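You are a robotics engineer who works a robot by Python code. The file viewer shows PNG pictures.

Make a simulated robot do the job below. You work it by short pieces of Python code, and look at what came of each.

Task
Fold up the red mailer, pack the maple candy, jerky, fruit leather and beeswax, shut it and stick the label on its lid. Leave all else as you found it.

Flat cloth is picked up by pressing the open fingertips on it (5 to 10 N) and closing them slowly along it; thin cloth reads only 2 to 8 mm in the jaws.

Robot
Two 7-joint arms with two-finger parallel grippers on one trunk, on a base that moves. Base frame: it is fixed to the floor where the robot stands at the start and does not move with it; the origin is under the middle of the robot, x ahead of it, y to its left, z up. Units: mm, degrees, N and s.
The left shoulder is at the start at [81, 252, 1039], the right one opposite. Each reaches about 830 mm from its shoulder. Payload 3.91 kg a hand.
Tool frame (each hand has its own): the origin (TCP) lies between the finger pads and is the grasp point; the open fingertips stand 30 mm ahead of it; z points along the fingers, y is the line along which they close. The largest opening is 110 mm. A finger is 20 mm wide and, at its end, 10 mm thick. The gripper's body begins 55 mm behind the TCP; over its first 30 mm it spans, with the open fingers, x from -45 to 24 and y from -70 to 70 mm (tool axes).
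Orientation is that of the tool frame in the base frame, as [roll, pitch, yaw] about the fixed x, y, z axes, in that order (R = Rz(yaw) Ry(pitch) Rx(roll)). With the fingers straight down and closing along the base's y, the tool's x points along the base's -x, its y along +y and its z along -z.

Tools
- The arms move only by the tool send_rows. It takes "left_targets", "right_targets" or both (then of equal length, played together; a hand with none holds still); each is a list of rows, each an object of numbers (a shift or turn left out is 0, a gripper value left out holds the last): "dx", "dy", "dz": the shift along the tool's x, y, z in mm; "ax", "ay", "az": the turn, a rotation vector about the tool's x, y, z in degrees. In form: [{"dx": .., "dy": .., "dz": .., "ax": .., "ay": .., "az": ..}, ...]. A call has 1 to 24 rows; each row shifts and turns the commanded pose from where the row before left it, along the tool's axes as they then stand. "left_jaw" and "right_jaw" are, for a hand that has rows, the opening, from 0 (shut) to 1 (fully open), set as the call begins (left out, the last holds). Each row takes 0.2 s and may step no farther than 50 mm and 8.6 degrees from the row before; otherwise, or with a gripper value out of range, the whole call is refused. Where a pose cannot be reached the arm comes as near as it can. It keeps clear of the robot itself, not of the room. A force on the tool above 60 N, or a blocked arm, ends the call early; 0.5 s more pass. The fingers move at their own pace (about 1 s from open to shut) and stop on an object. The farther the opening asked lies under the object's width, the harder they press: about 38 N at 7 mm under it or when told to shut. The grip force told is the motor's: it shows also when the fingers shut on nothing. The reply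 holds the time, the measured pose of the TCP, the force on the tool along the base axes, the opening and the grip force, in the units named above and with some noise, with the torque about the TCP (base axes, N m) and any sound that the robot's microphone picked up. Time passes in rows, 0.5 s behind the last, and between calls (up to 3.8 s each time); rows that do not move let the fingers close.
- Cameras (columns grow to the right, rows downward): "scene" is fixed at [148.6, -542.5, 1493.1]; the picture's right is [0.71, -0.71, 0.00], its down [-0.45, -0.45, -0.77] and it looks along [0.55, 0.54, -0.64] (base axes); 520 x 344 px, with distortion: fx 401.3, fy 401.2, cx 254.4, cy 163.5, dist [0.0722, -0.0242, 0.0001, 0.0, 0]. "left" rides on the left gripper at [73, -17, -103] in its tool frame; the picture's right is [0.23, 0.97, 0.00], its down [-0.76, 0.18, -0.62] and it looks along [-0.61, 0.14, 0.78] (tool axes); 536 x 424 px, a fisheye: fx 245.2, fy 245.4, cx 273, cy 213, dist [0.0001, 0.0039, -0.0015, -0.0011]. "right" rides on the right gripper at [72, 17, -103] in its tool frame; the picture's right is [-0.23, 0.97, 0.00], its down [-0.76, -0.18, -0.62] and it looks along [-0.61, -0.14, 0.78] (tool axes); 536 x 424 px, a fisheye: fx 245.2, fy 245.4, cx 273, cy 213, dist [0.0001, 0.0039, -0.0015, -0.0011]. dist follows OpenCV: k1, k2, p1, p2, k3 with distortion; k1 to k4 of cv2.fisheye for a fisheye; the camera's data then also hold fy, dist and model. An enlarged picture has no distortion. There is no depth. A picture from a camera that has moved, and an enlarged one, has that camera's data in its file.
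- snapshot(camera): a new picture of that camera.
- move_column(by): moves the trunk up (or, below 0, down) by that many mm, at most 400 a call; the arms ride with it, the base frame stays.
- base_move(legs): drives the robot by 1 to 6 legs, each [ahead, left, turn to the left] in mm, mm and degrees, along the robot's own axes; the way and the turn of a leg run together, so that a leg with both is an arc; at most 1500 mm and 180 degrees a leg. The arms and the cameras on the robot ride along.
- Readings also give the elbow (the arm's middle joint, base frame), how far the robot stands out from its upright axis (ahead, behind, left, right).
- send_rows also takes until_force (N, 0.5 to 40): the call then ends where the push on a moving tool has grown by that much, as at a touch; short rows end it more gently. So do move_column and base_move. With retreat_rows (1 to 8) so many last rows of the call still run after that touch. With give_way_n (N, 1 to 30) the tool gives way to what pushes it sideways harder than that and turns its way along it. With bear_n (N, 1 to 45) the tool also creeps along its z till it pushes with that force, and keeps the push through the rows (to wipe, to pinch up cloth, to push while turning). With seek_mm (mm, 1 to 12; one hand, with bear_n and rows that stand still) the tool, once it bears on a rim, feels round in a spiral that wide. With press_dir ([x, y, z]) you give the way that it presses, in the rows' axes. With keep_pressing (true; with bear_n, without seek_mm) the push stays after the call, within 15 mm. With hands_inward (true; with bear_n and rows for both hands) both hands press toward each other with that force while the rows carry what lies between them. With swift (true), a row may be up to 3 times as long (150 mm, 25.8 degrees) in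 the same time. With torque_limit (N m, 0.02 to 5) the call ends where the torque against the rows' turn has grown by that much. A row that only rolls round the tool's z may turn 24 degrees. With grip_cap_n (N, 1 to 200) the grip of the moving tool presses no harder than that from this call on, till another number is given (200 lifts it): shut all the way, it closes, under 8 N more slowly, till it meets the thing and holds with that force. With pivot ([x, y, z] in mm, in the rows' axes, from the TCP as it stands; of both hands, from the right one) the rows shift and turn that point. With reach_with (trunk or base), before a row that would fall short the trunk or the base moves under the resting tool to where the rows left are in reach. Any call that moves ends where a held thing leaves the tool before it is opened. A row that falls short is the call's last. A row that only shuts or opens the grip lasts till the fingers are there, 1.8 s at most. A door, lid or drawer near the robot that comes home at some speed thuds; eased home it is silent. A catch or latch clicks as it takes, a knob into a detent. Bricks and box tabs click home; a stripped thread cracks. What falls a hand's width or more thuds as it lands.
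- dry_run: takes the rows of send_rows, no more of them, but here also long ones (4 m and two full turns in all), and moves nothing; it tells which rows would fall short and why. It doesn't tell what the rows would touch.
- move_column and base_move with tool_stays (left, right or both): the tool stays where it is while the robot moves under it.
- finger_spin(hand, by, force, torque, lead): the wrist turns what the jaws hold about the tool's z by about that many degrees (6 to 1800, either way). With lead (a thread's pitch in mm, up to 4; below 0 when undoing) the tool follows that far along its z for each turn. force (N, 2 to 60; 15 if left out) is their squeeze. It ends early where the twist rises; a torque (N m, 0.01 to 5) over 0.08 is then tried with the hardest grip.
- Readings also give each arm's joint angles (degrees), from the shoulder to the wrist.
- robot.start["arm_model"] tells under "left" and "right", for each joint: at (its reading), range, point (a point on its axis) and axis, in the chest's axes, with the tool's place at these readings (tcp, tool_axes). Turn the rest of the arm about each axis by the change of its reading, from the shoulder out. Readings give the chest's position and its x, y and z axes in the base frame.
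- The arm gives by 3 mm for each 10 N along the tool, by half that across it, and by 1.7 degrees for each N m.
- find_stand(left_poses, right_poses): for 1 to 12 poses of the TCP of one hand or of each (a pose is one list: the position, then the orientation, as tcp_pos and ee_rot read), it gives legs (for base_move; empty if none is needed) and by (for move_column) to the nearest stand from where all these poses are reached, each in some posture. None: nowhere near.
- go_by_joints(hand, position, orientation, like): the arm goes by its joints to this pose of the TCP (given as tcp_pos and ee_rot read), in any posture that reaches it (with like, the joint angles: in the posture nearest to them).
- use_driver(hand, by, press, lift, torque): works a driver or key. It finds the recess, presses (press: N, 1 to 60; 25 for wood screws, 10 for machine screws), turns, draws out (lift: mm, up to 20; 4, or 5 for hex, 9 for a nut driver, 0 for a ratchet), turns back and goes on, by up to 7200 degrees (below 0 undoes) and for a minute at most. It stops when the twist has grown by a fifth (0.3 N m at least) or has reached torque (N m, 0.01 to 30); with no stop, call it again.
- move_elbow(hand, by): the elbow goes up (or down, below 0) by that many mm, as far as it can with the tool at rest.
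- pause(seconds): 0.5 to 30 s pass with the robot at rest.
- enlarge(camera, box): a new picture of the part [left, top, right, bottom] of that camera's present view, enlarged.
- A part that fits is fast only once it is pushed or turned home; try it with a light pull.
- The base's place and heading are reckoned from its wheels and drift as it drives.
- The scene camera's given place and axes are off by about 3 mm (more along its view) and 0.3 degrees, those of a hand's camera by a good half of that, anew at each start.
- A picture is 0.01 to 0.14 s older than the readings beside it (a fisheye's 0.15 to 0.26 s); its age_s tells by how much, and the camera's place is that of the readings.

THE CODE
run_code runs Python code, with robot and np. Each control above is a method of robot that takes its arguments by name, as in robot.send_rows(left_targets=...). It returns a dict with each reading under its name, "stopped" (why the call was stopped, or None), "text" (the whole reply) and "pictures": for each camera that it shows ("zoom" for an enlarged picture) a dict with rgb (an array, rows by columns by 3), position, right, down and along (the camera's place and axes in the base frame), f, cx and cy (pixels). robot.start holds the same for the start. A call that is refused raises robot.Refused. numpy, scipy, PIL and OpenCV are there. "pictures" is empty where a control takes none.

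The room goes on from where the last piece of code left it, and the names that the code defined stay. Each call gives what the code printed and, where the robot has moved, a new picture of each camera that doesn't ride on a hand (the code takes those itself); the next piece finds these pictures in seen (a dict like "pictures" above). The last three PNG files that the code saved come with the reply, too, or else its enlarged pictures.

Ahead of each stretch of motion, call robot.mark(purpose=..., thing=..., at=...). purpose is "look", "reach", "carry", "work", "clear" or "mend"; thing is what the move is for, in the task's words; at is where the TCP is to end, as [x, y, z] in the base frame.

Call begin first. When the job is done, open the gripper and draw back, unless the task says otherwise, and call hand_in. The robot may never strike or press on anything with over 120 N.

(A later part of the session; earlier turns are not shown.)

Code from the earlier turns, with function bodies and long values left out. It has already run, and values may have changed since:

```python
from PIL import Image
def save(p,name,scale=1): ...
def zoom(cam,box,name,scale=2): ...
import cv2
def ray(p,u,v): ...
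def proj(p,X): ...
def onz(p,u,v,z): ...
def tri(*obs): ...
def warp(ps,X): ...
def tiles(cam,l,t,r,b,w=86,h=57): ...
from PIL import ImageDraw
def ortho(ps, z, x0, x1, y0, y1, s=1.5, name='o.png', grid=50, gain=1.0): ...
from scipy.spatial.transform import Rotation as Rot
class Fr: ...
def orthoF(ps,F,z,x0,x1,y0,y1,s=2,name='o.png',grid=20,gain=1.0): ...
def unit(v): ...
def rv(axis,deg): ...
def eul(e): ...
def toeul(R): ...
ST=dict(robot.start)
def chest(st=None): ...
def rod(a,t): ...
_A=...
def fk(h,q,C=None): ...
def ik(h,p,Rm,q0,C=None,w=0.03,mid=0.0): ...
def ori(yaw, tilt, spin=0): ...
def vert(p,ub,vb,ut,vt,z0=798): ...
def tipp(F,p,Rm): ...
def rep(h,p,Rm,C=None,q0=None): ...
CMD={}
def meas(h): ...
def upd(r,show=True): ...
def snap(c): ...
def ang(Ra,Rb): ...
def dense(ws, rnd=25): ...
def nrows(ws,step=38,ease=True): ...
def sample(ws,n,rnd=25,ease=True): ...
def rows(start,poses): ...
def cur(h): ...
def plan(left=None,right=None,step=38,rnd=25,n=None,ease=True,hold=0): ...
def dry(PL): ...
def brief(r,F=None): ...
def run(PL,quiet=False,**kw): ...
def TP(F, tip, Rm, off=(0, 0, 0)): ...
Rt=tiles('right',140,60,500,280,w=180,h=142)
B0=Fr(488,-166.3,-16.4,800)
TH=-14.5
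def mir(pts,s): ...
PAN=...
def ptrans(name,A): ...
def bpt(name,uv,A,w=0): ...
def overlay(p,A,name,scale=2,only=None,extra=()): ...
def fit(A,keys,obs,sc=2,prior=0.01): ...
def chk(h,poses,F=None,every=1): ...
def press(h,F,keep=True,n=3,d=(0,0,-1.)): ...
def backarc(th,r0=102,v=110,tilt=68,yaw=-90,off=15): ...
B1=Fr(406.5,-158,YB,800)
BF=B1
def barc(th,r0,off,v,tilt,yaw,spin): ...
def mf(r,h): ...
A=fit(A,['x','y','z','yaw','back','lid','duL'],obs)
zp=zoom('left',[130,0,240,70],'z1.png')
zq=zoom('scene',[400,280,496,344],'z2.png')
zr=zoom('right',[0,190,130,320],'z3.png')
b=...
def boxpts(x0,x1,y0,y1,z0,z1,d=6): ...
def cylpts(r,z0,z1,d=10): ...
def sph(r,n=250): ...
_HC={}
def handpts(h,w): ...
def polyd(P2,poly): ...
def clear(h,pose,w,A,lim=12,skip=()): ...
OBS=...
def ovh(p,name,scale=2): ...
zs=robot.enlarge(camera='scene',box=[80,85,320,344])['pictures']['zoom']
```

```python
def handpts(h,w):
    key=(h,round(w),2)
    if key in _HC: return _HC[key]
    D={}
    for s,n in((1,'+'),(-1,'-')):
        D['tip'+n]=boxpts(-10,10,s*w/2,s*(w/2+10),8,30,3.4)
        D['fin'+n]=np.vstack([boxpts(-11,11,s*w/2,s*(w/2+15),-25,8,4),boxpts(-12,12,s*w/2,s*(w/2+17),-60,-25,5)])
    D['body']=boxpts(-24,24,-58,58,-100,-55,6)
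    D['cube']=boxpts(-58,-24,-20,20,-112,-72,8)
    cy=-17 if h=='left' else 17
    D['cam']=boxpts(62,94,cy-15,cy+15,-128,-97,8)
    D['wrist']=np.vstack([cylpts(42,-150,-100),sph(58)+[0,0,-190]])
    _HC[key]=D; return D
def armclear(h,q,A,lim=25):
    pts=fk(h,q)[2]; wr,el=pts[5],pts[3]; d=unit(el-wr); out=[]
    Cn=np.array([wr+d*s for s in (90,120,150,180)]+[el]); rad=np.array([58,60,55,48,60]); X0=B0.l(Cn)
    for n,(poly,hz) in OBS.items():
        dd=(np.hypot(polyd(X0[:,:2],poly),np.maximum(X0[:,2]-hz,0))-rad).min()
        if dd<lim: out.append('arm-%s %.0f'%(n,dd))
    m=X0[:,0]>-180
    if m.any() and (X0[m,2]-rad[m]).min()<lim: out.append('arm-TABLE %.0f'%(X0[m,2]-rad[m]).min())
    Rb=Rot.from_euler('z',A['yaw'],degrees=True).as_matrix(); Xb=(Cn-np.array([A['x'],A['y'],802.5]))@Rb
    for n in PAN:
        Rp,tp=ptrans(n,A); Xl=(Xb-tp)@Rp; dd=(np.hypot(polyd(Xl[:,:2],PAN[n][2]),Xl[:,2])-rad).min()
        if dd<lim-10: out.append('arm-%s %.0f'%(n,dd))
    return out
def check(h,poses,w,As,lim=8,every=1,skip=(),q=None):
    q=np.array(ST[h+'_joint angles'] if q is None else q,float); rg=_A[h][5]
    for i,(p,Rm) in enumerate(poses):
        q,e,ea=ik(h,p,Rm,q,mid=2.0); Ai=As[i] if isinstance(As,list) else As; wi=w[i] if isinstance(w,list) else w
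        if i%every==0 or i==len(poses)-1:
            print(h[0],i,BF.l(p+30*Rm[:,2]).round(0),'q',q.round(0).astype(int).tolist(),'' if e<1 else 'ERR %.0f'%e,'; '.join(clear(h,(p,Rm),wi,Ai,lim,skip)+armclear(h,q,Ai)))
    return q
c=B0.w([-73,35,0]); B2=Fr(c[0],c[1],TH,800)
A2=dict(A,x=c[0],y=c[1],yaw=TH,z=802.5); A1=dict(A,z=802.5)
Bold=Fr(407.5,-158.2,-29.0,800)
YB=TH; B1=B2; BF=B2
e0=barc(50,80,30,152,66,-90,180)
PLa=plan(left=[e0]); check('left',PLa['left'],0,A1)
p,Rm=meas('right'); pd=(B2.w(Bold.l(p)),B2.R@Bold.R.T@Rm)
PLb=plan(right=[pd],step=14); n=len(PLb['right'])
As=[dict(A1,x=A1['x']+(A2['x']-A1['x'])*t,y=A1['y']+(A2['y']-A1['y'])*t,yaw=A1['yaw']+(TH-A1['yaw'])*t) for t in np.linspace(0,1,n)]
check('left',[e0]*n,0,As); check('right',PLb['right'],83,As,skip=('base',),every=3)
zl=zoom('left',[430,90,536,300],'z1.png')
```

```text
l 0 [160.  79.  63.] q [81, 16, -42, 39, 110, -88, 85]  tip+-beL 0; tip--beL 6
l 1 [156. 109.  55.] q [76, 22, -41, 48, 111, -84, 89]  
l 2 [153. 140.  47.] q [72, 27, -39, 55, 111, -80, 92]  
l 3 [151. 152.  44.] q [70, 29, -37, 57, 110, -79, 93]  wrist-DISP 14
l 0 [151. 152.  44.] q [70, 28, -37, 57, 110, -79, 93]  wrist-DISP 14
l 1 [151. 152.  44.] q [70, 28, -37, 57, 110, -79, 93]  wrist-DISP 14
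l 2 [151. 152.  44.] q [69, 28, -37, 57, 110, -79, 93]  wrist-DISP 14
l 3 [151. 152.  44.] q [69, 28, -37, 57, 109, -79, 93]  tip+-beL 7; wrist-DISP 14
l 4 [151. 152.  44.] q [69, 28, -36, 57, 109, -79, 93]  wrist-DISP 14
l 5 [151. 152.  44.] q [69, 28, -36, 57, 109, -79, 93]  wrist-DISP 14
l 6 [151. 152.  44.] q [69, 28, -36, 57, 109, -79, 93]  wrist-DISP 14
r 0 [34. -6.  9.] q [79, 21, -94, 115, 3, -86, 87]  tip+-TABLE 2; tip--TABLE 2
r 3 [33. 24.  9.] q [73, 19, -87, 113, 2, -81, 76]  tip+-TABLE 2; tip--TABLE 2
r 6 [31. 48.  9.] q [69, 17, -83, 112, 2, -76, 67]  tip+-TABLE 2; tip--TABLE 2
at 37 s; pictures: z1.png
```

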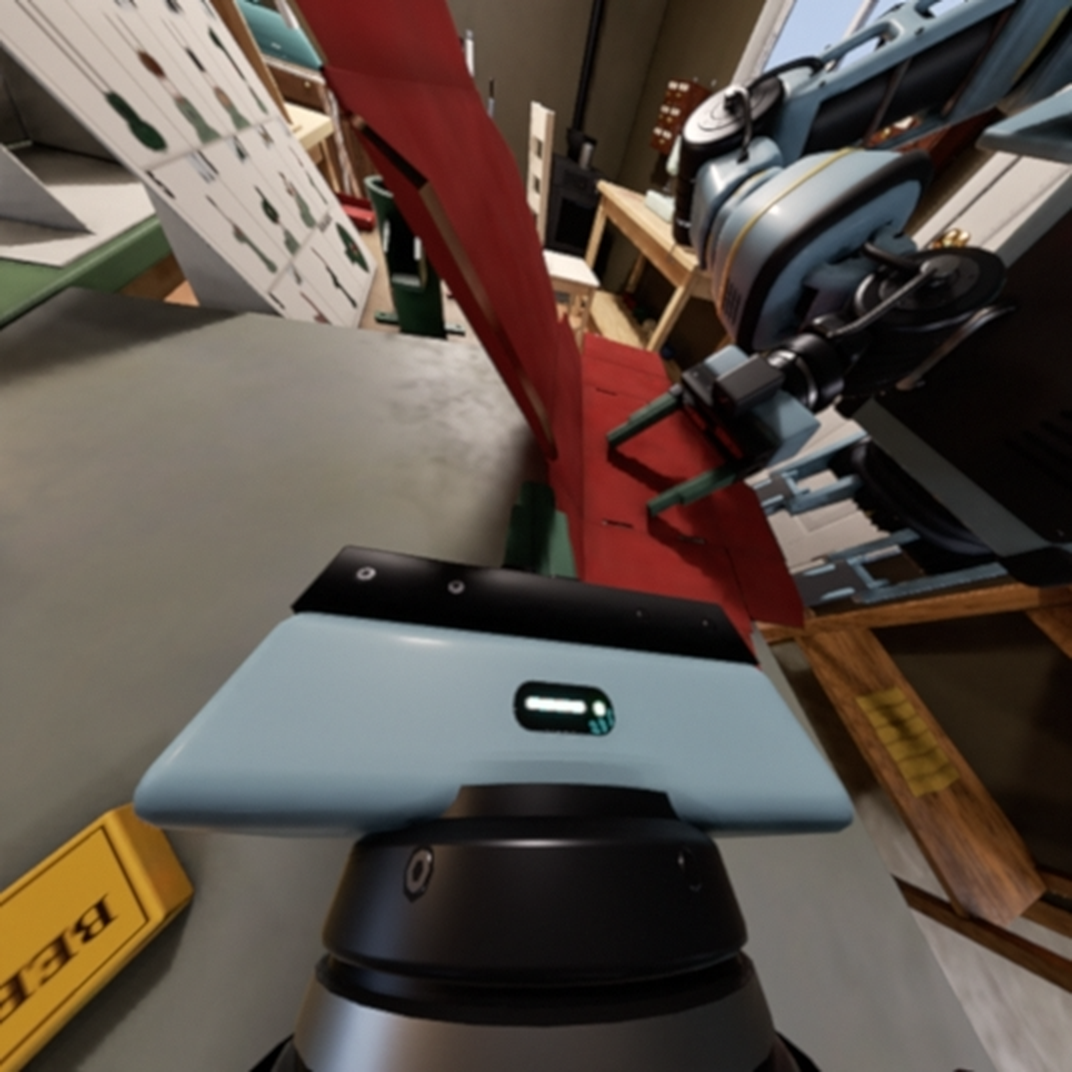

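```python
RF=Fr(1.3,-1.1,-15,0)
for uv in [(868,398),(1020,555),(838,405),(755,490),(800,590)]:
    d=ray(zl,uv[0]/2,uv[1]/2)@RF.R; o=RF.l(zl['position'])
    print(uv,[ (o+d*(y-o[1])/d[1]).round(0).tolist() for y in (-120,-60,0,60,120)])
print(RF.l(B2.w([-224,0,0])), RF.l(B2.w([0,0,0])))
```

```text
(868, 398) [[48.0, -120.0, 863.0], [177.0, -60.0, 890.0], [306.0, 0.0, 916.0], [434.0, 60.0, 942.0], [563.0, 120.0, 969.0]]
(1020, 555) [[-6553.0, -120.0, -681.0], [-4993.0, -60.0, -320.0], [-3433.0, 0.0, 42.0], [-1873.0, 60.0, 403.0], [-314.0, 120.0, 764.0]]
(838, 405) [[88.0, -120.0, 848.0], [208.0, -60.0, 878.0], [328.0, 0.0, 907.0], [448.0, 60.0, 937.0], [568.0, 120.0, 967.0]]
(755, 490) [[-5.0, -120.0, 642.0], [135.0, -60.0, 717.0], [275.0, 0.0, 791.0], [416.0, 60.0, 865.0], [556.0, 120.0, 939.0]]
(800, 590) [[-3042.0, -120.0, -1165.0], [-2244.0, -60.0, -699.0], [-1445.0, 0.0, -233.0], [-646.0, 60.0, 233.0], [153.0, 120.0, 699.0]]
[216.75845262   1.21463994 800.        ] [440.74992339   3.1693839  800.        ]
at 37 s; pictures: none, as the robot has not moved
```

```python
e0=barc(50,80,32,152,62,-90,180)
PLa=plan(left=[TP(B2,[172,105,64],ori(YB-98,66,180)),e0],rnd=15,step=32); check('left',PLa['left'],0,A1)
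robot.mark(purpose='reach',thing='red mailer back wall',at=e0[0].tolist())
r=run(PLa)
robot.mark(purpose='work',thing='red mailer',at=pd[0].tolist())
CMD['right']=None
p,Rm=meas('right'); pd=(B2.w(Bold.l(p)),B2.R@Bold.R.T@Rm)
PLb=plan(right=[pd],step=14)
r=run(PLb,bear_n=24,press_dir=(Rm.T@np.array([0,0,-1.])).tolist())
L=snap('left');R=snap('right')
zs=robot.enlarge(camera='scene',box=[80,90,460,344])['pictures']['zoom']
overlay(zs,A2,'z1.png'); overlay(L,A2,'L.png')
```

```text
l 0 [165.  75.  66.] q [83, 14, -43, 34, 110, -89, 83]  tip+-beL 3
l 1 [170. 100.  64.] q [81, 18, -42, 40, 110, -87, 86]  
l 2 [165. 122.  56.] q [77, 23, -41, 49, 109, -83, 91]  
l 3 [156. 143.  47.] q [73, 28, -41, 57, 109, -79, 95]  
l 4 [153. 152.  43.] q [71, 30, -40, 59, 108, -77, 96]  
t=38.5 stop=None
 l tcp [620.4  23.4 856.8] tip(box) [152.5 152.9  42.7] F [-0.1  0.3 -0.3] w 0.1 g 30 err [-0.2  1.   0. ] 0.2 q [71, 30, -41, 60, 109, -77, 96]
 r tcp [ 435.1 -129.5  828.8] tip(box) [ 34.  -11.6   9.4] F [-0.4 -0.3 29.2] w 83.0 g 0 err None  q [82, 21, -97, 115, 5, -87, 91]
  | left joints allow a turn about the tool's z of: [270.0, -80.0]
t=40.2 stop=None
 l tcp [620.2  23.7 856.8] tip(box) [152.1 153.1  42.8] F [0. 0. 0.] w 0.1 g 30 err [-0.4  1.3  0. ] 0.3 q [71, 30, -41, 60, 109, -77, 95]
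 r tcp [447.6 -78.3 830.5] tip(box) [31.7 46.6 11.1] F [ 0.5 -0.6 24. ] w 83.0 g 0 err [ 0.2 -0.9  1.7] 0.1 q [84, 17, -98, 112, 7, -75, 82]
  | right joints allow a turn about the tool's z of: [150.0, -310.0]
at 40 s; pictures: scene, z1.png, L.png
```

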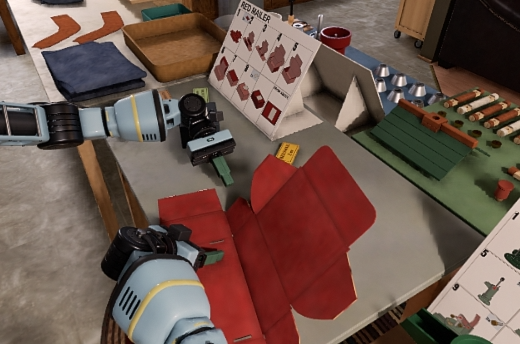

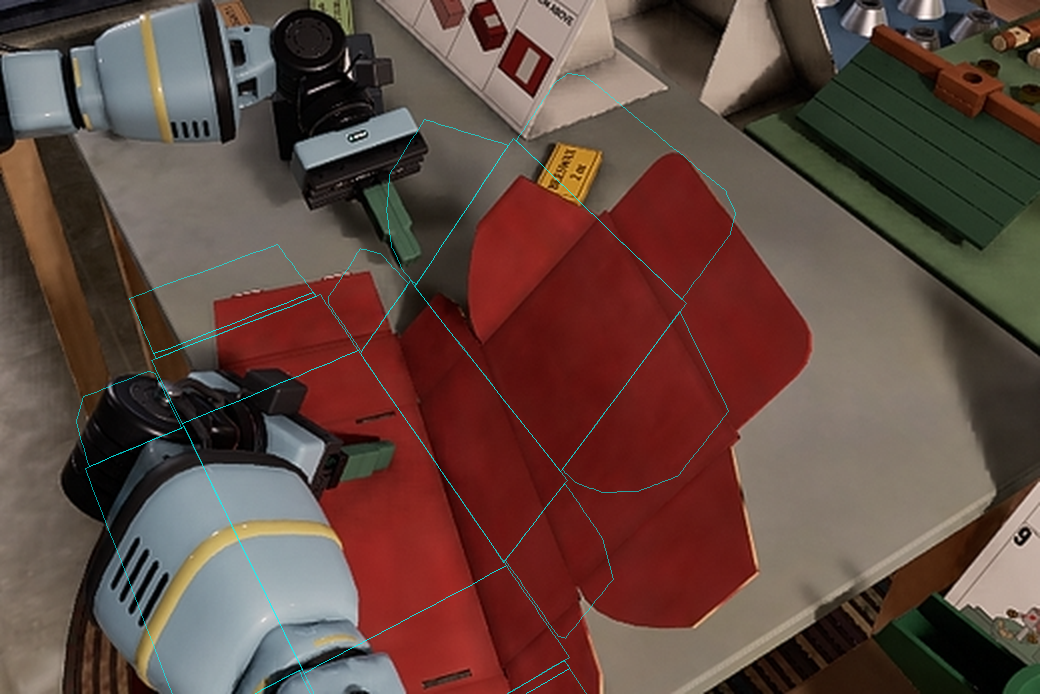

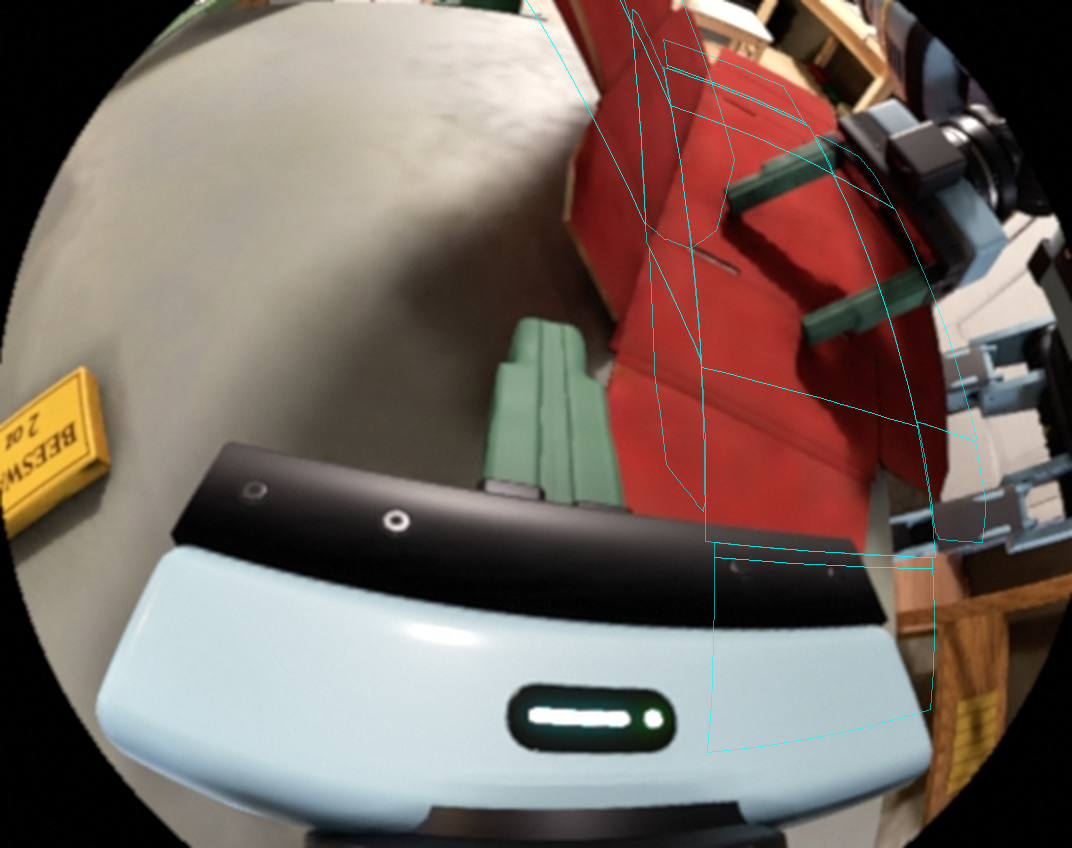

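```python
YB=-29.0; B1=Bold; BF=B1; A=dict(A1,x=407.5,y=-158.2,yaw=-29.0)
# left: hold on the left side wall
hl=TP(B1,[0,232,7],ori(YB-90,22,180),(-10,0,0))
PLa=plan(left=[TP(B1,[25,240,45],ori(YB-88,35,180),(-10,0,0)),hl],rnd=15,step=32)
check('left',PLa['left'],110,A)
print([clear('left',hl,110,dict(A,back=t),10,('iwL','owL','spL')) for t in (90,120,150,175)])
def rarc(th,r0,off,v,tilt,yaw=90,spin=180): return barc(th,r0,off,v,tilt,yaw,spin)
p,Rm=cur('right')
wr=[(p+[-8,-5,35],Rm),TP(B1,[10,-40,75],ori(YB+55,40,50)),TP(B1,[70,-190,85],ori(YB+80,48,140)),rarc(50,88,30,-196,56,86),rarc(50,82,34,-150,64,88),rarc(50,80,30,-95,72,94)]
PLb=plan(right=wr,rnd=15,step=36)
qr=check('right',PLb['right'],0,A,lim=10)
dry(PLb)
```

```text
l 0 [ 95. 235.  43.] q [71, 32, -43, 64, 107, -77, 98]  
l 1 [ 79. 234.  45.] q [72, 35, -46, 70, 105, -77, 102]  
l 2 [ 62. 233.  46.] q [74, 38, -50, 76, 102, -77, 105]  
l 3 [ 46. 232.  48.] q [76, 40, -54, 81, 100, -78, 109]  
l 4 [ 30. 232.  50.] q [80, 43, -59, 86, 98, -78, 112]  
l 5 [ 16. 229.  37.] q [82, 44, -65, 91, 94, -77, 116]  
l 6 [  5. 224.  18.] q [83, 44, -70, 94, 89, -76, 120]  
l 7 [  0. 223.  11.] q [84, 44, -73, 96, 87, -76, 122]  tip+-iwL 4; tip+-TABLE 7; tip--iwL 4; tip--TABLE 7
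[['tip+-TABLE 7', 'tip--TABLE 7'], ['tip+-TABLE 7', 'tip--TABLE 7'], ['tip+-TABLE 7', 'tip--TABLE 7'], ['tip+-TABLE 7', 'tip--TABLE 7']]
r 0 [12. 98. 31.] q [82, 19, -94, 115, 8, -78, 79]  
r 1 [10. 81. 49.] q [81, 22, -89, 120, 11, -80, 79]  
r 2 [10. 57. 54.] q [79, 26, -85, 124, 15, -79, 81]  
r 3 [10. 33. 59.] q [77, 31, -81, 127, 19, -78, 83]  
r 4 [10.  9. 64.] q [76, 36, -77, 130, 24, -76, 86]  
r 5 [ 10. -14.  69.] q [74, 41, -74, 133, 30, -73, 89]  
r 6 [ 10. -37.  74.] q [73, 46, -70, 134, 36, -69, 91]  
r 7 [ 15. -54.  75.] q [72, 50, -67, 134, 41, -66, 94]  
r 8 [ 21. -68.  76.] q [70, 53, -64, 133, 46, -63, 96]  
r 9 [ 26. -83.  77.] q [69, 56, -62, 132, 52, -60, 98]  
r 10 [ 32. -98.  78.] q [67, 59, -59, 131, 57, -57, 99]  
r 11 [  38. -112.   79.] q [66, 62, -57, 129, 63, -54, 100]  
r 12 [  44. -127.   80.] q [64, 65, -55, 127, 70, -51, 101]  
r 13 [  49. -141.   81.] q [62, 67, -53, 125, 76, -49, 101]  
r 14 [  55. -156.   82.] q [61, 69, -51, 123, 84, -46, 100]  
r 15 [  61. -170.   83.] q [59, 71, -49, 121, 91, -45, 100]  
r 16 [  68. -184.   84.] q [57, 73, -48, 118, 98, -44, 99]  
r 17 [  80. -191.   81.] q [56, 72, -46, 114, 103, -45, 99]  
r 18 [  96. -192.   74.] q [56, 69, -45, 108, 107, -48, 101]  
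r 19 [ 113. -193.   67.] q [56, 65, -43, 103, 109, -51, 103]  
r 20 [ 130. -194.   61.] q [56, 62, -42, 97, 111, -54, 105]  
r 21 [ 146. -195.   54.] q [56, 58, -40, 91, 113, -57, 108]  
r 22 [ 156. -182.   48.] q [56, 54, -37, 86, 114, -59, 108]  cube-CAP 7
r 23 [ 155. -146.   43.] q [54, 47, -34, 83, 115, -61, 104]  body-CAP 19; cube-CAP 0; wrist-CAP 16
r 24 [ 153. -110.   44.] q [55, 40, -32, 78, 115, -65, 100]  fin--duR 5; cube-CAP 0; wrist-CAP 7
r 25 [151. -95.  44.] q [55, 36, -30, 75, 114, -67, 98]  fin--back 8; fin--lid 9; fin--duR 1; body-beR 0; body-duR 2; cube-CAP 5; wrist-CAP 7
dry 26 rows: every row is in reach
at 40 s; pictures: scene
```

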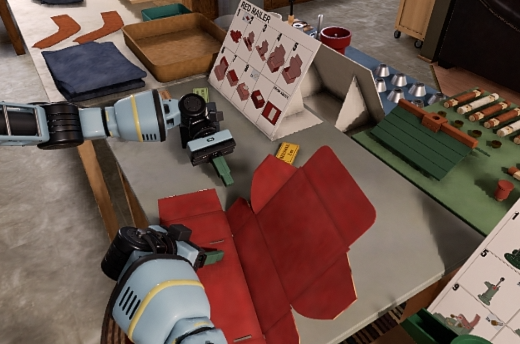

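```python
# earlier wide right picture 'b' was overwritten; use the tiles
for i,p in enumerate(Rt):
    uv=proj(p,B0.w([70,-390,-40]))
    if 0<uv[0]<536 and 0<uv[1]<536: print(i,uv); pc=p
save(pc,'z1.png',2)
zr2=zoom('right',[0,170,90,260],'z2.png')
print(B0.l(zr2['position']).round(0),B0.l(zr['position']).round(0),B0.l(pc['position']).round(0))
for uv in [(112,150),(181,143),(90,178),(215,163)]:
    print(uv,(ray(zr,uv[0]/2,uv[1]/2)@B0.R).round(3))
```

```text
3 [ 28.50980841 125.81623115]
[-184.   35.   41.] [-186.   15.   41.] [-198. -165.  249.]
(112, 150) [ 0.495 -0.863 -0.102]
(181, 143) [ 0.524 -0.845 -0.103]
(90, 178) [ 0.486 -0.87  -0.077]
(215, 163) [ 0.54  -0.838 -0.078]
at 40 s; pictures: z1.png, z2.png
```

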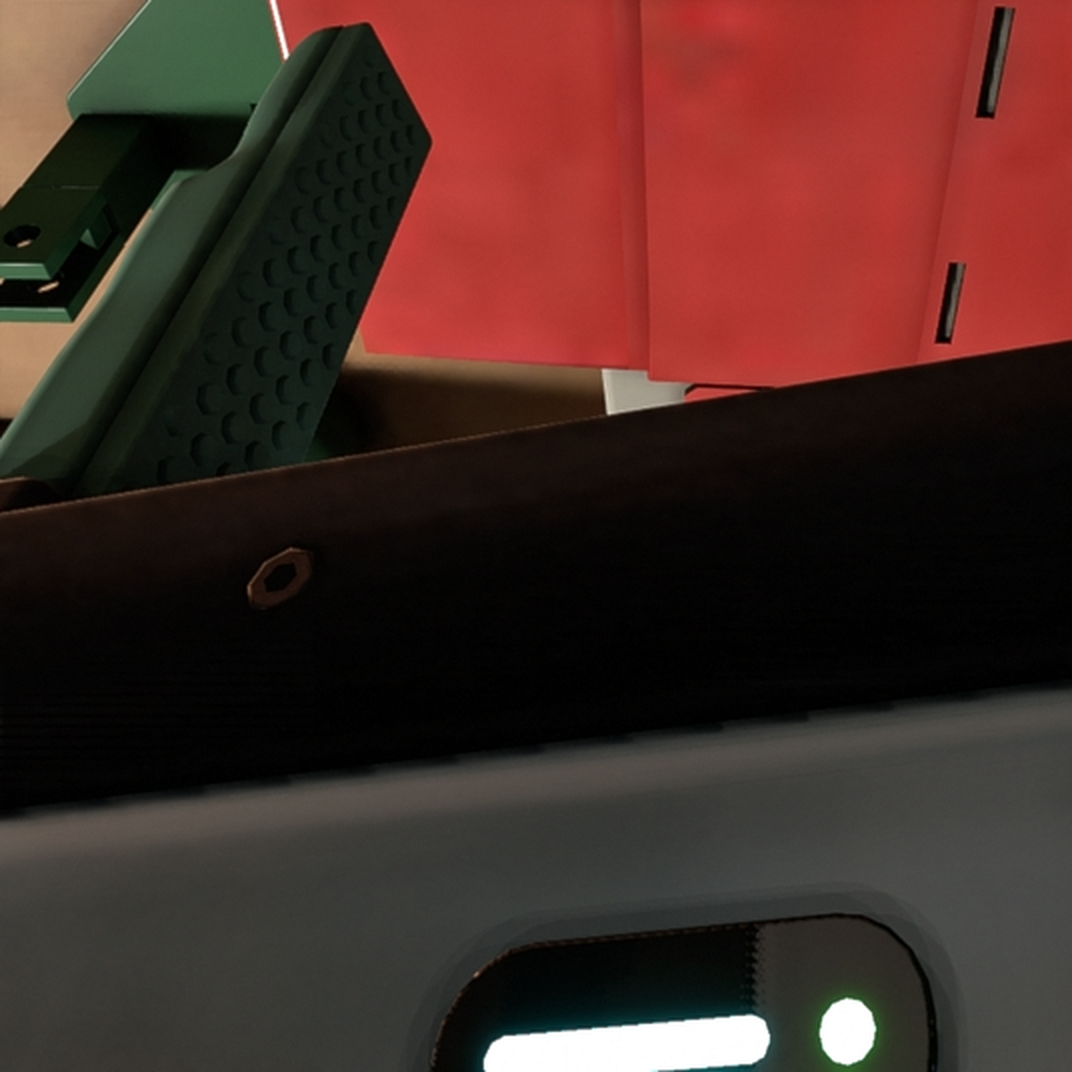

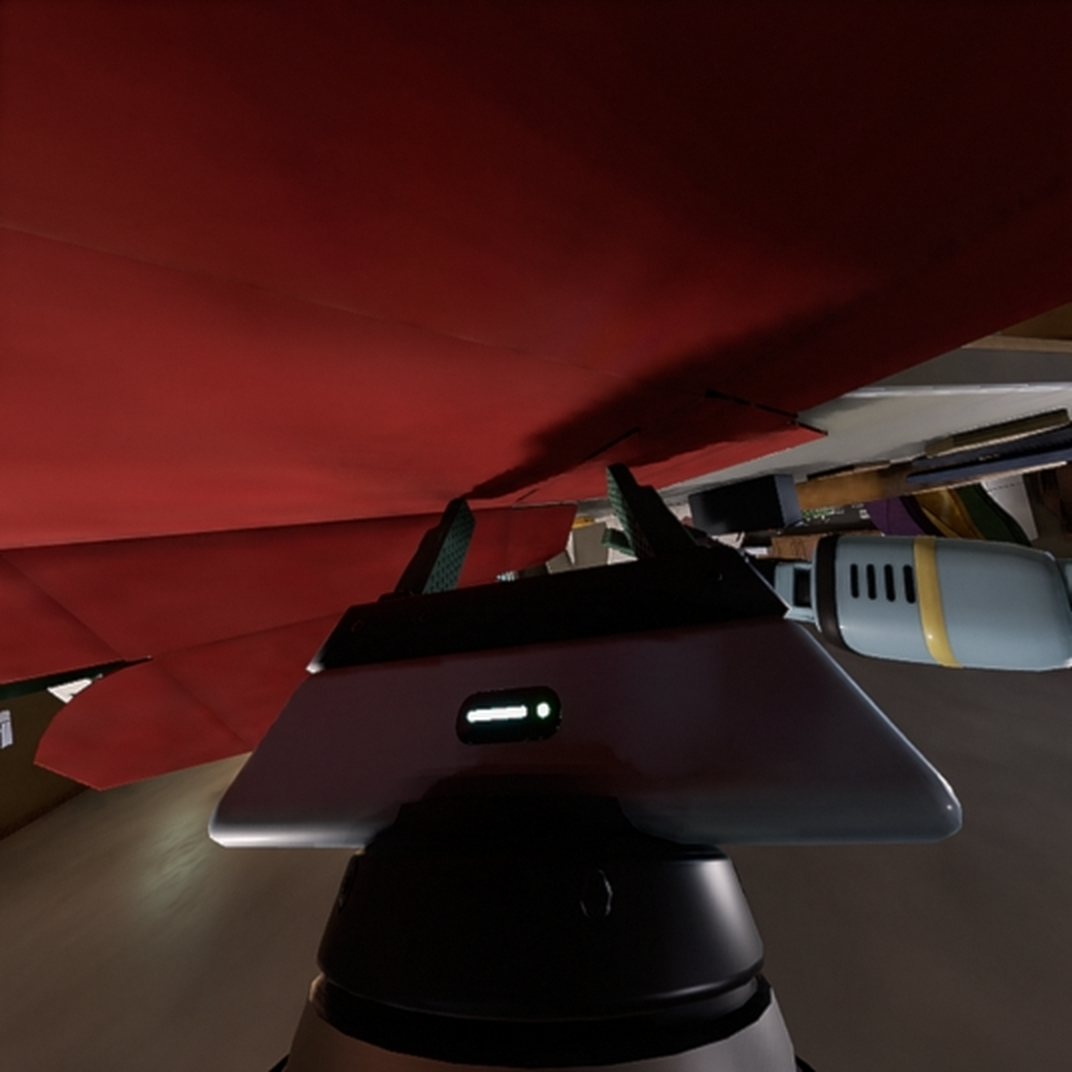

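```python
for a in [(112,150),(181,143)]:
    X,res=tri((zr,a[0]/2,a[1]/2),(pc,22/2,236/2)); print(B0.l(X).round(0),res)
OBS['CAP']=([(10,-325),(60,-325),(60,-385),(10,-385)],12)
def ecl(tilt,yaw,r0,v,spin=180):
    out=[]
    for t in (50,70,90,110,130,150,170):
        out.append((t,clear('right',rarc(t,r0,15,v,tilt,yaw,spin),0,dict(A,back=t,lid=0),4,('back','lid'))))
    return out
for cfg in [(72,90,80,-97),(78,90,80,-97),(72,98,76,-99),(75,95,82,-99)]: print(cfg,ecl(*cfg))
```

```text
[  34. -370.   -5.] [1.1 1.1]
[  45. -372.   -9.] [8.2 8.2]
(72, 90, 80, -97) [(50, ['tip+-duR 2', 'fin+-duR 0', 'tip--beR 3', 'tip--duR 0', 'fin--beR 0', 'fin--duR 0', 'body-duR 0']), (70, ['fin+-duR 1', 'tip--beR 4', 'tip--duR 0', 'fin--beR 0', 'fin--duR 0', 'body-duR 1']), (90, ['tip--beR 3', 'tip--duR 2', 'fin--beR 1', 'fin--duR 0', 'body-duR 1']), (110, ['tip--beR 4', 'tip--duR 2', 'fin--duR 0', 'body-duR 0']), (130, ['tip--duR 0', 'fin--duR 0', 'body-duR 0']), (150, ['tip--duR 1', 'fin--duR 1', 'body-duR 2']), (170, ['tip--duR 3'])]
(78, 90, 80, -97) [(50, ['tip+-duR 4', 'fin+-duR 0', 'tip--beR 3', 'tip--duR 0', 'fin--beR 0', 'fin--duR 0', 'body-beR 0']), (70, ['tip--beR 4', 'tip--duR 0', 'fin--beR 0', 'fin--duR 0']), (90, ['tip--beR 2', 'tip--duR 2', 'fin--beR 0', 'fin--duR 0']), (110, ['tip--beR 2', 'tip--duR 2', 'fin--beR 3', 'fin--duR 0', 'body-duR 4']), (130, ['tip--duR 0', 'fin--duR 0', 'body-duR 0']), (150, ['tip--duR 0', 'fin--duR 0', 'body-duR 3']), (170, ['tip--duR 3', 'fin--duR 3', 'cube-spR 4', 'cube-iwR 0'])]
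(72, 98, 76, -99) [(50, ['fin+-duR 0', 'tip--beR 3', 'tip--duR 0', 'fin--beR 0', 'fin--duR 0', 'body-duR 0']), (70, ['tip--duR 0', 'fin--beR 0', 'fin--duR 0', 'body-duR 4']), (90, ['tip--duR 4', 'fin--beR 1', 'fin--duR 0']), (110, ['tip--beR 3', 'fin--beR 2', 'fin--duR 2', 'body-duR 4']), (130, ['tip--beR 3', 'tip--duR 3', 'fin--duR 3']), (150, ['tip--duR 1', 'fin--duR 3']), (170, ['tip--duR 2', 'cube-iwR 4'])]
(75, 95, 82, -99) [(50, ['fin+-duR 0', 'tip--duR 0', 'fin--beR 2', 'fin--duR 0', 'body-duR 2']), (70, ['tip--duR 0', 'fin--beR 2', 'fin--duR 0']), (90, ['tip--beR 4', 'tip--duR 3', 'fin--beR 2', 'fin--duR 0']), (110, ['tip--duR 2', 'fin--duR 0', 'body-duR 3']), (130, ['tip--duR 0', 'fin--duR 0', 'body-duR 3']), (150, ['tip--duR 1', 'fin--duR 1']), (170, ['tip--duR 2', 'cube-iwR 0'])]
at 40 s; pictures: none, as the robot has not moved
```

```python
robot.mark(purpose='work',thing='red mailer left side wall',at=hl[0].tolist())
PLa=plan(left=[TP(B1,[25,240,45],ori(YB-88,35,180),(-10,0,0)),hl],rnd=15,step=32)
r=run(PLa,left_jaw=1.0)
r=press('left',38,n=5)
CMD['right']=None; p,Rm=cur('right')
wr=[(p+[-8,-5,42],Rm),TP(B1,[10,-40,80],ori(YB+55,42,50)),TP(B1,[70,-195,88],ori(YB+84,52,150)),rarc(50,90,28,-198,64,92)]
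PLb=plan(right=wr,rnd=20,step=41); print(len(PLb['right']))
robot.mark(purpose='reach',thing='red mailer back wall',at=wr[-1][0].tolist())
r=run(PLb,right_jaw=0.0)
L=snap('left');R=snap('right')
zs=robot.enlarge(camera='scene',box=[80,90,460,344])['pictures']['zoom']
overlay(zs,A,'z1.png'); overlay(L,A,'L.png'); overlay(R,A,'R.png')
```

```text
t=42.2 stop=None
 l tcp [522.9  45.1 838.9] tip(box) [  2.5 222.5  11.1] F [-0.3 -0.7  0.4] w 109.8 g 0 err [ 2.  -1.3  0.3] 0.4 q [76, 41, -60, 95, 80, -83, 121]
 r tcp [447.7 -77.9 830.5] tip(box) [ 14.3 103.7  11.1] F [-0.2  0.1 24.6] w 83.0 g 0 err None  q [84, 17, -98, 112, 7, -75, 82]
  | left joints allow a turn about the tool's z of: [290.0, -50.0]
t=43.4 stop=None
 l tcp [522.7  45.6 833.9] tip(box) [  1.9 222.7   6.2] F [-6.8  0.9 38.9] w 109.8 g 1 err [ 1.8 -0.8 -4.7] 0.5 q [75, 40, -59, 94, 81, -83, 120]
 r tcp [446.1 -78.4 829.1] tip(box) [ 13.2 102.5   9.7] F [ 0.8  0.3 24.2] w 83.0 g 0 err None  q [84, 17, -98, 112, 7, -75, 82]
  | left_mean force: [-2.16, 2.88, 20.04]
  | right_mean force: [0.68, -0.16, 22.9]
  | left joints allow a turn about the tool's z of: [290.0, -50.0]
21
t=48.7 stop=None
 l tcp [522.8  45.6 833.9] tip(box) [  1.9 222.7   6.2] F [-9.7  2.  37.6] w 109.8 g 0 err None  q [75, 40, -59, 94, 81, -83, 120]
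 r tcp [ 435.7 -432.8  853.9] tip(box) [ 156.6 -199.7   40.5] F [-0.   0.1 -0.4] w 0.0 g 29 err [ -0.3  -1.6 -12.2] 1.7 q [70, 58, -62, 75, 139, -60, 88]
  | right joints allow a turn about the tool's z of: [90.0, -270.0]
at 49 s; pictures: scene, z1.png, L.png, R.png
```

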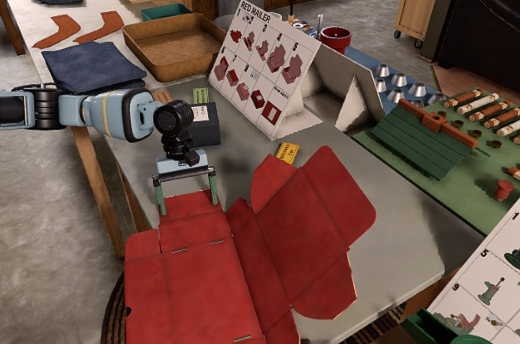

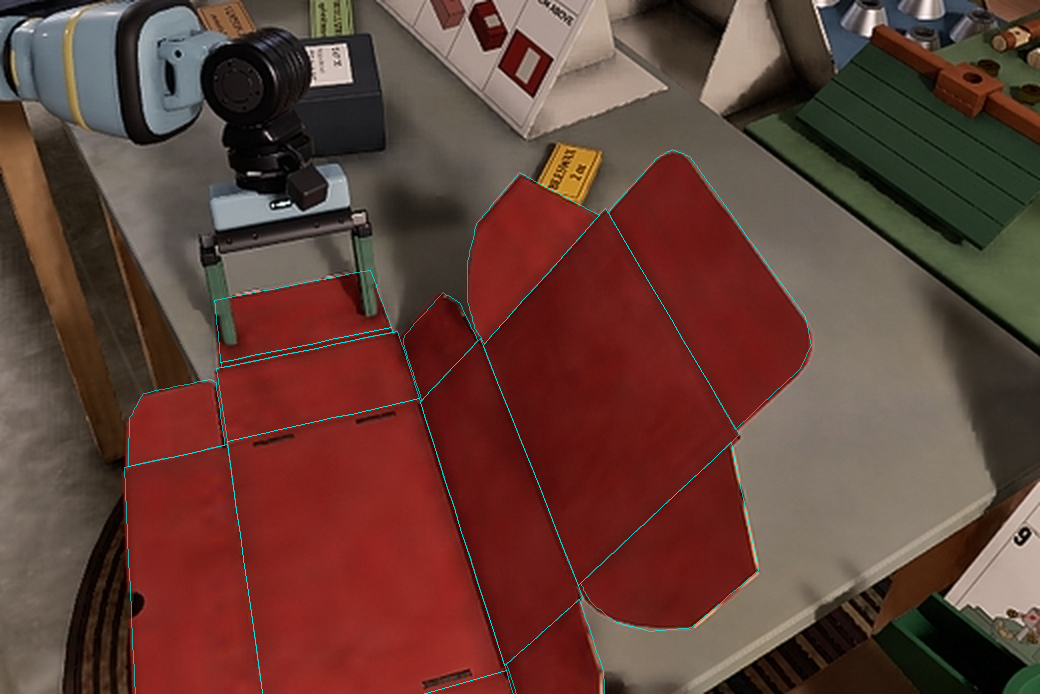

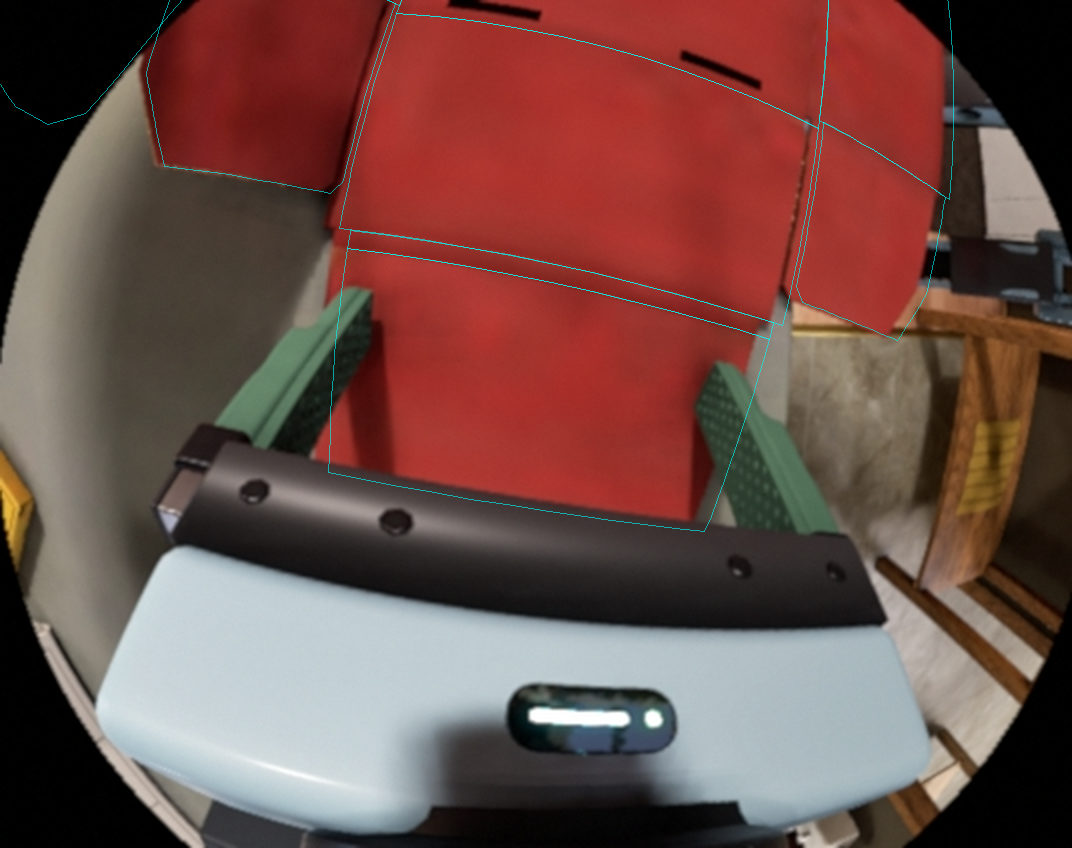

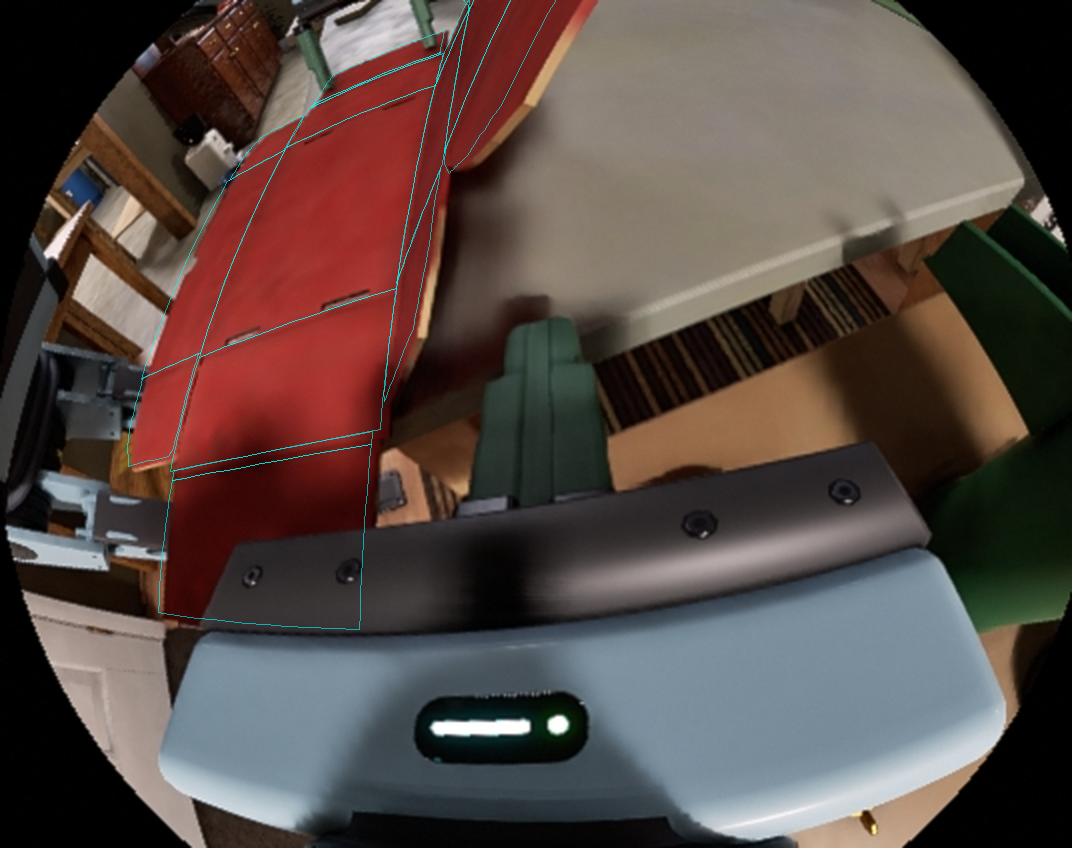

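```python
CMD['right']=None
TIPC=np.array([[x,y,0] for x in(-10,10) for y in(-10,10)],float)
def sup(Rm,n):  # how far the closed fingertips reach from their middle against direction n (box frame)
    return float((-(TIPC@Rm.T@BF.R)@n).max())
def rarc2(th,r0=80,v=-98):
    tilt=np.interp(th,[50,130,172],[75,74,58]); yaw=np.interp(th,[50,130,172],[97,95,92]); t=np.radians(th)
    Rm=ori(YB+yaw,tilt,180); off=sup(Rm,np.array([np.sin(t),0,-np.cos(t)]))+2
    return barc(th,r0,off,v,tilt,yaw,180)
w0=[rarc(50,84,30,-150,70,96),rarc(50,82,29,-99,75,98)]
P0=plan(right=w0,step=30,rnd=8)['right']
ths=np.linspace(50,135,11); P1=[rarc2(t) for t in ths]
check('right',P0+P1,0,[A]*len(P0)+[dict(A,back=t,lid=0) for t in ths],lim=5,every=2); dry({'right':P0+P1})
```

```text
r 0 [ 156. -184.   42.] q [65, 54, -53, 75, 134, -63, 90]  
r 2 [ 153. -134.   47.] q [60, 43, -39, 71, 126, -69, 91]  
r 4 [152. -99.  46.] q [58, 35, -32, 68, 120, -73, 92]  
r 6 [132. -98.  62.] q [52, 36, -27, 78, 116, -71, 98]  fin+-duR 5; tip--back 2; tip--lid 0; tip--duR 0; fin--beR 2; fin--duR 0; body-duR 4
r 8 [111. -98.  76.] q [48, 38, -23, 87, 114, -69, 103]  tip--back 2; tip--lid 0; tip--beR 5; tip--duR 0; fin--beR 1; fin--duR 0
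r 10 [ 86. -98.  82.] q [43, 39, -21, 94, 112, -67, 106]  tip--back 0; tip--lid 0; tip--beR 1; tip--duR 1; fin--beR 1; fin--duR 0
r 12 [ 64. -98.  82.] q [39, 40, -19, 100, 111, -65, 108]  tip--back 0; tip--lid 1; tip--beR 3; tip--duR 2; fin--beR 4; fin--duR 0; body-duR 3
r 14 [ 42. -98.  76.] q [34, 41, -18, 104, 109, -63, 109]  tip--back 0; tip--lid 0; tip--duR 1; fin--duR 0; body-duR 0
r 15 [ 31. -98.  70.] q [33, 42, -18, 107, 107, -61, 111]  tip--back 1; tip--lid 0; tip--duR 1; fin--duR 1; body-duR 3
dry 16 rows: every row is in reach
at 49 s; pictures: scene
```

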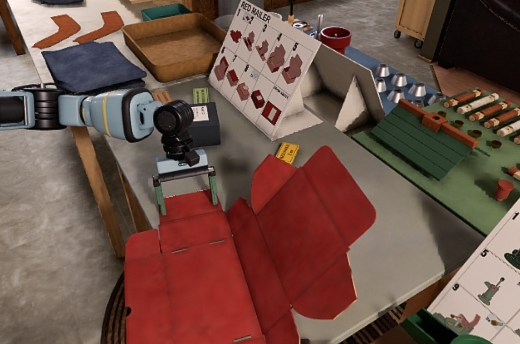

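```python
robot.mark(purpose='work',thing='red mailer back wall',at=rarc2(172)[0].tolist())
r=run({'right':P0+P1+[P1[-1]]*2})
R=snap('right')
zs=robot.enlarge(camera='scene',box=[40,90,420,344])['pictures']['zoom']
overlay(zs,dict(A,back=135),'z1.png'); overlay(R,dict(A,back=135),'R.png')
```

```text
t=52.4 stop=None
 l tcp [522.8  45.2 833.9] tip(box) [  2.1 222.3   6.2] F [-5.8  1.2 37.3] w 109.7 g 0 err None  q [75, 40, -59, 94, 81, -83, 120]
 r tcp [ 377.1 -284.   879. ] tip(box) [ 32.3 -96.3  69.9] F [1.4 0.8 0.6] w 0.0 g 29 err [1.4 1.2 0.2] 0.5 q [61, 62, -62, 107, 140, -37, 91]
  | left_mean force: [-7.2, 4.92, 38.33]
  | right_mean force: [1.7, -0.23, 0.55]
  | right joints allow a turn about the tool's z of: [100.0, -280.0]
at 52 s; pictures: scene, z1.png, R.png
```

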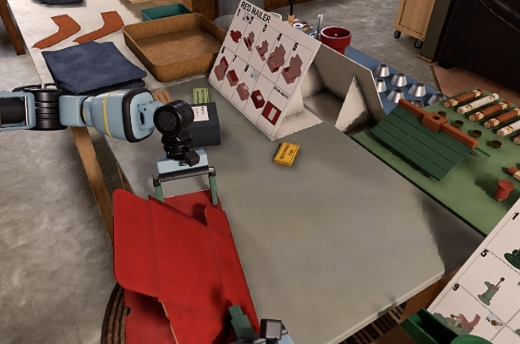

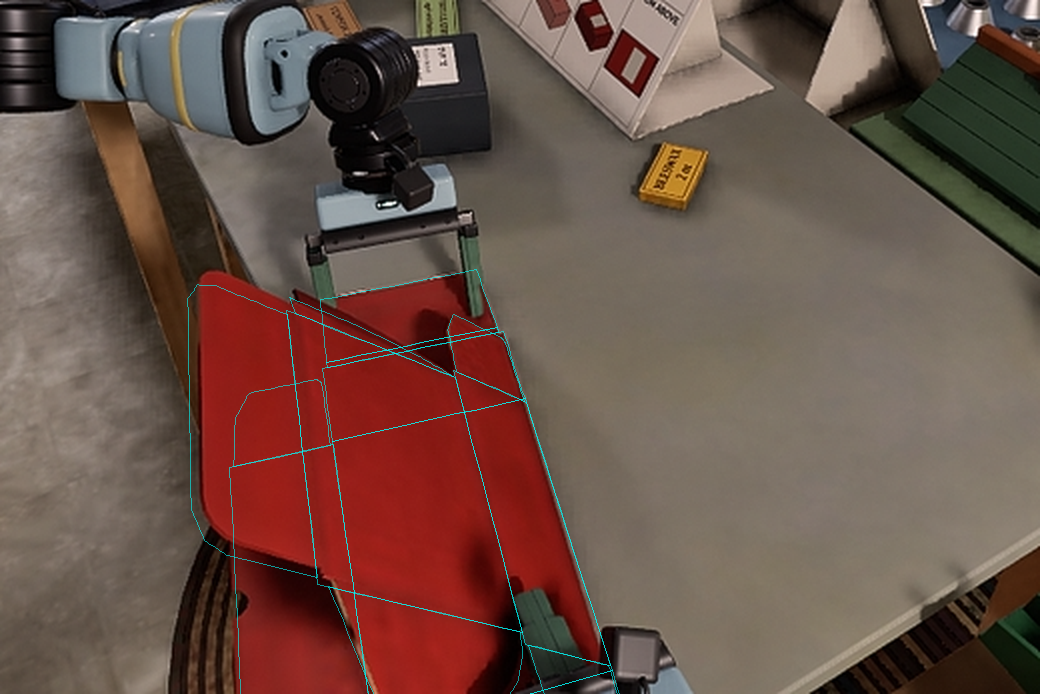

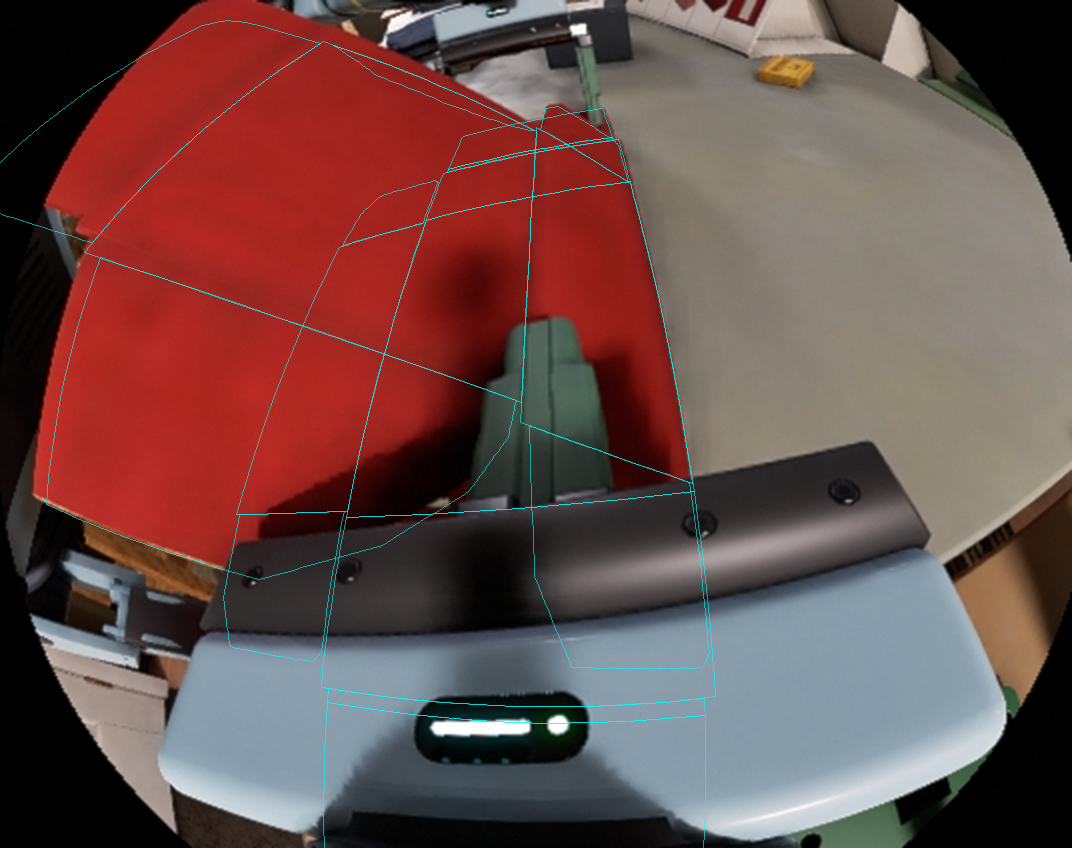

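```python
P2=[rarc2(t) for t in (143,151,158,164,169,173,176)]
r=run({'right':P2+[P2[-1]]*3},until_force=8)
R=snap('right')
zs=robot.enlarge(camera='scene',box=[40,90,420,344])['pictures']['zoom']
overlay(zs,dict(A,back=175,duL=10),'z1.png'); overlay(R,dict(A,back=175),'R.png')
```

```text
t=53.8 stop=stopped in row 2 (right hand): the force on the tool changed by as much as was asked; the commanded pose now lies on the row's line, as far along as the tool got
 l tcp [522.8  45.1 833.9] tip(box) [  2.3 222.2   6.2] F [-7.2  1.2 37.2] w 109.7 g 1 err None  q [75, 40, -59, 94, 81, -83, 120]
 r tcp [ 371.7 -282.3  874.8] tip(box) [ 27.2 -97.9  64.1] F [0.9 1.3 2.9] w 0.0 g 29 err [ 25.  -16.7  40.2] 11.2 q [62, 64, -65, 110, 135, -34, 96]
  | right joints allow a turn about the tool's z of: [100.0, -280.0]
  | stopped in row 2 (right hand): the force on the tool changed by as much as was asked; the commanded pose now lies on the row's line, as far along as the tool got
at 54 s; pictures: scene, z1.png, R.png
```

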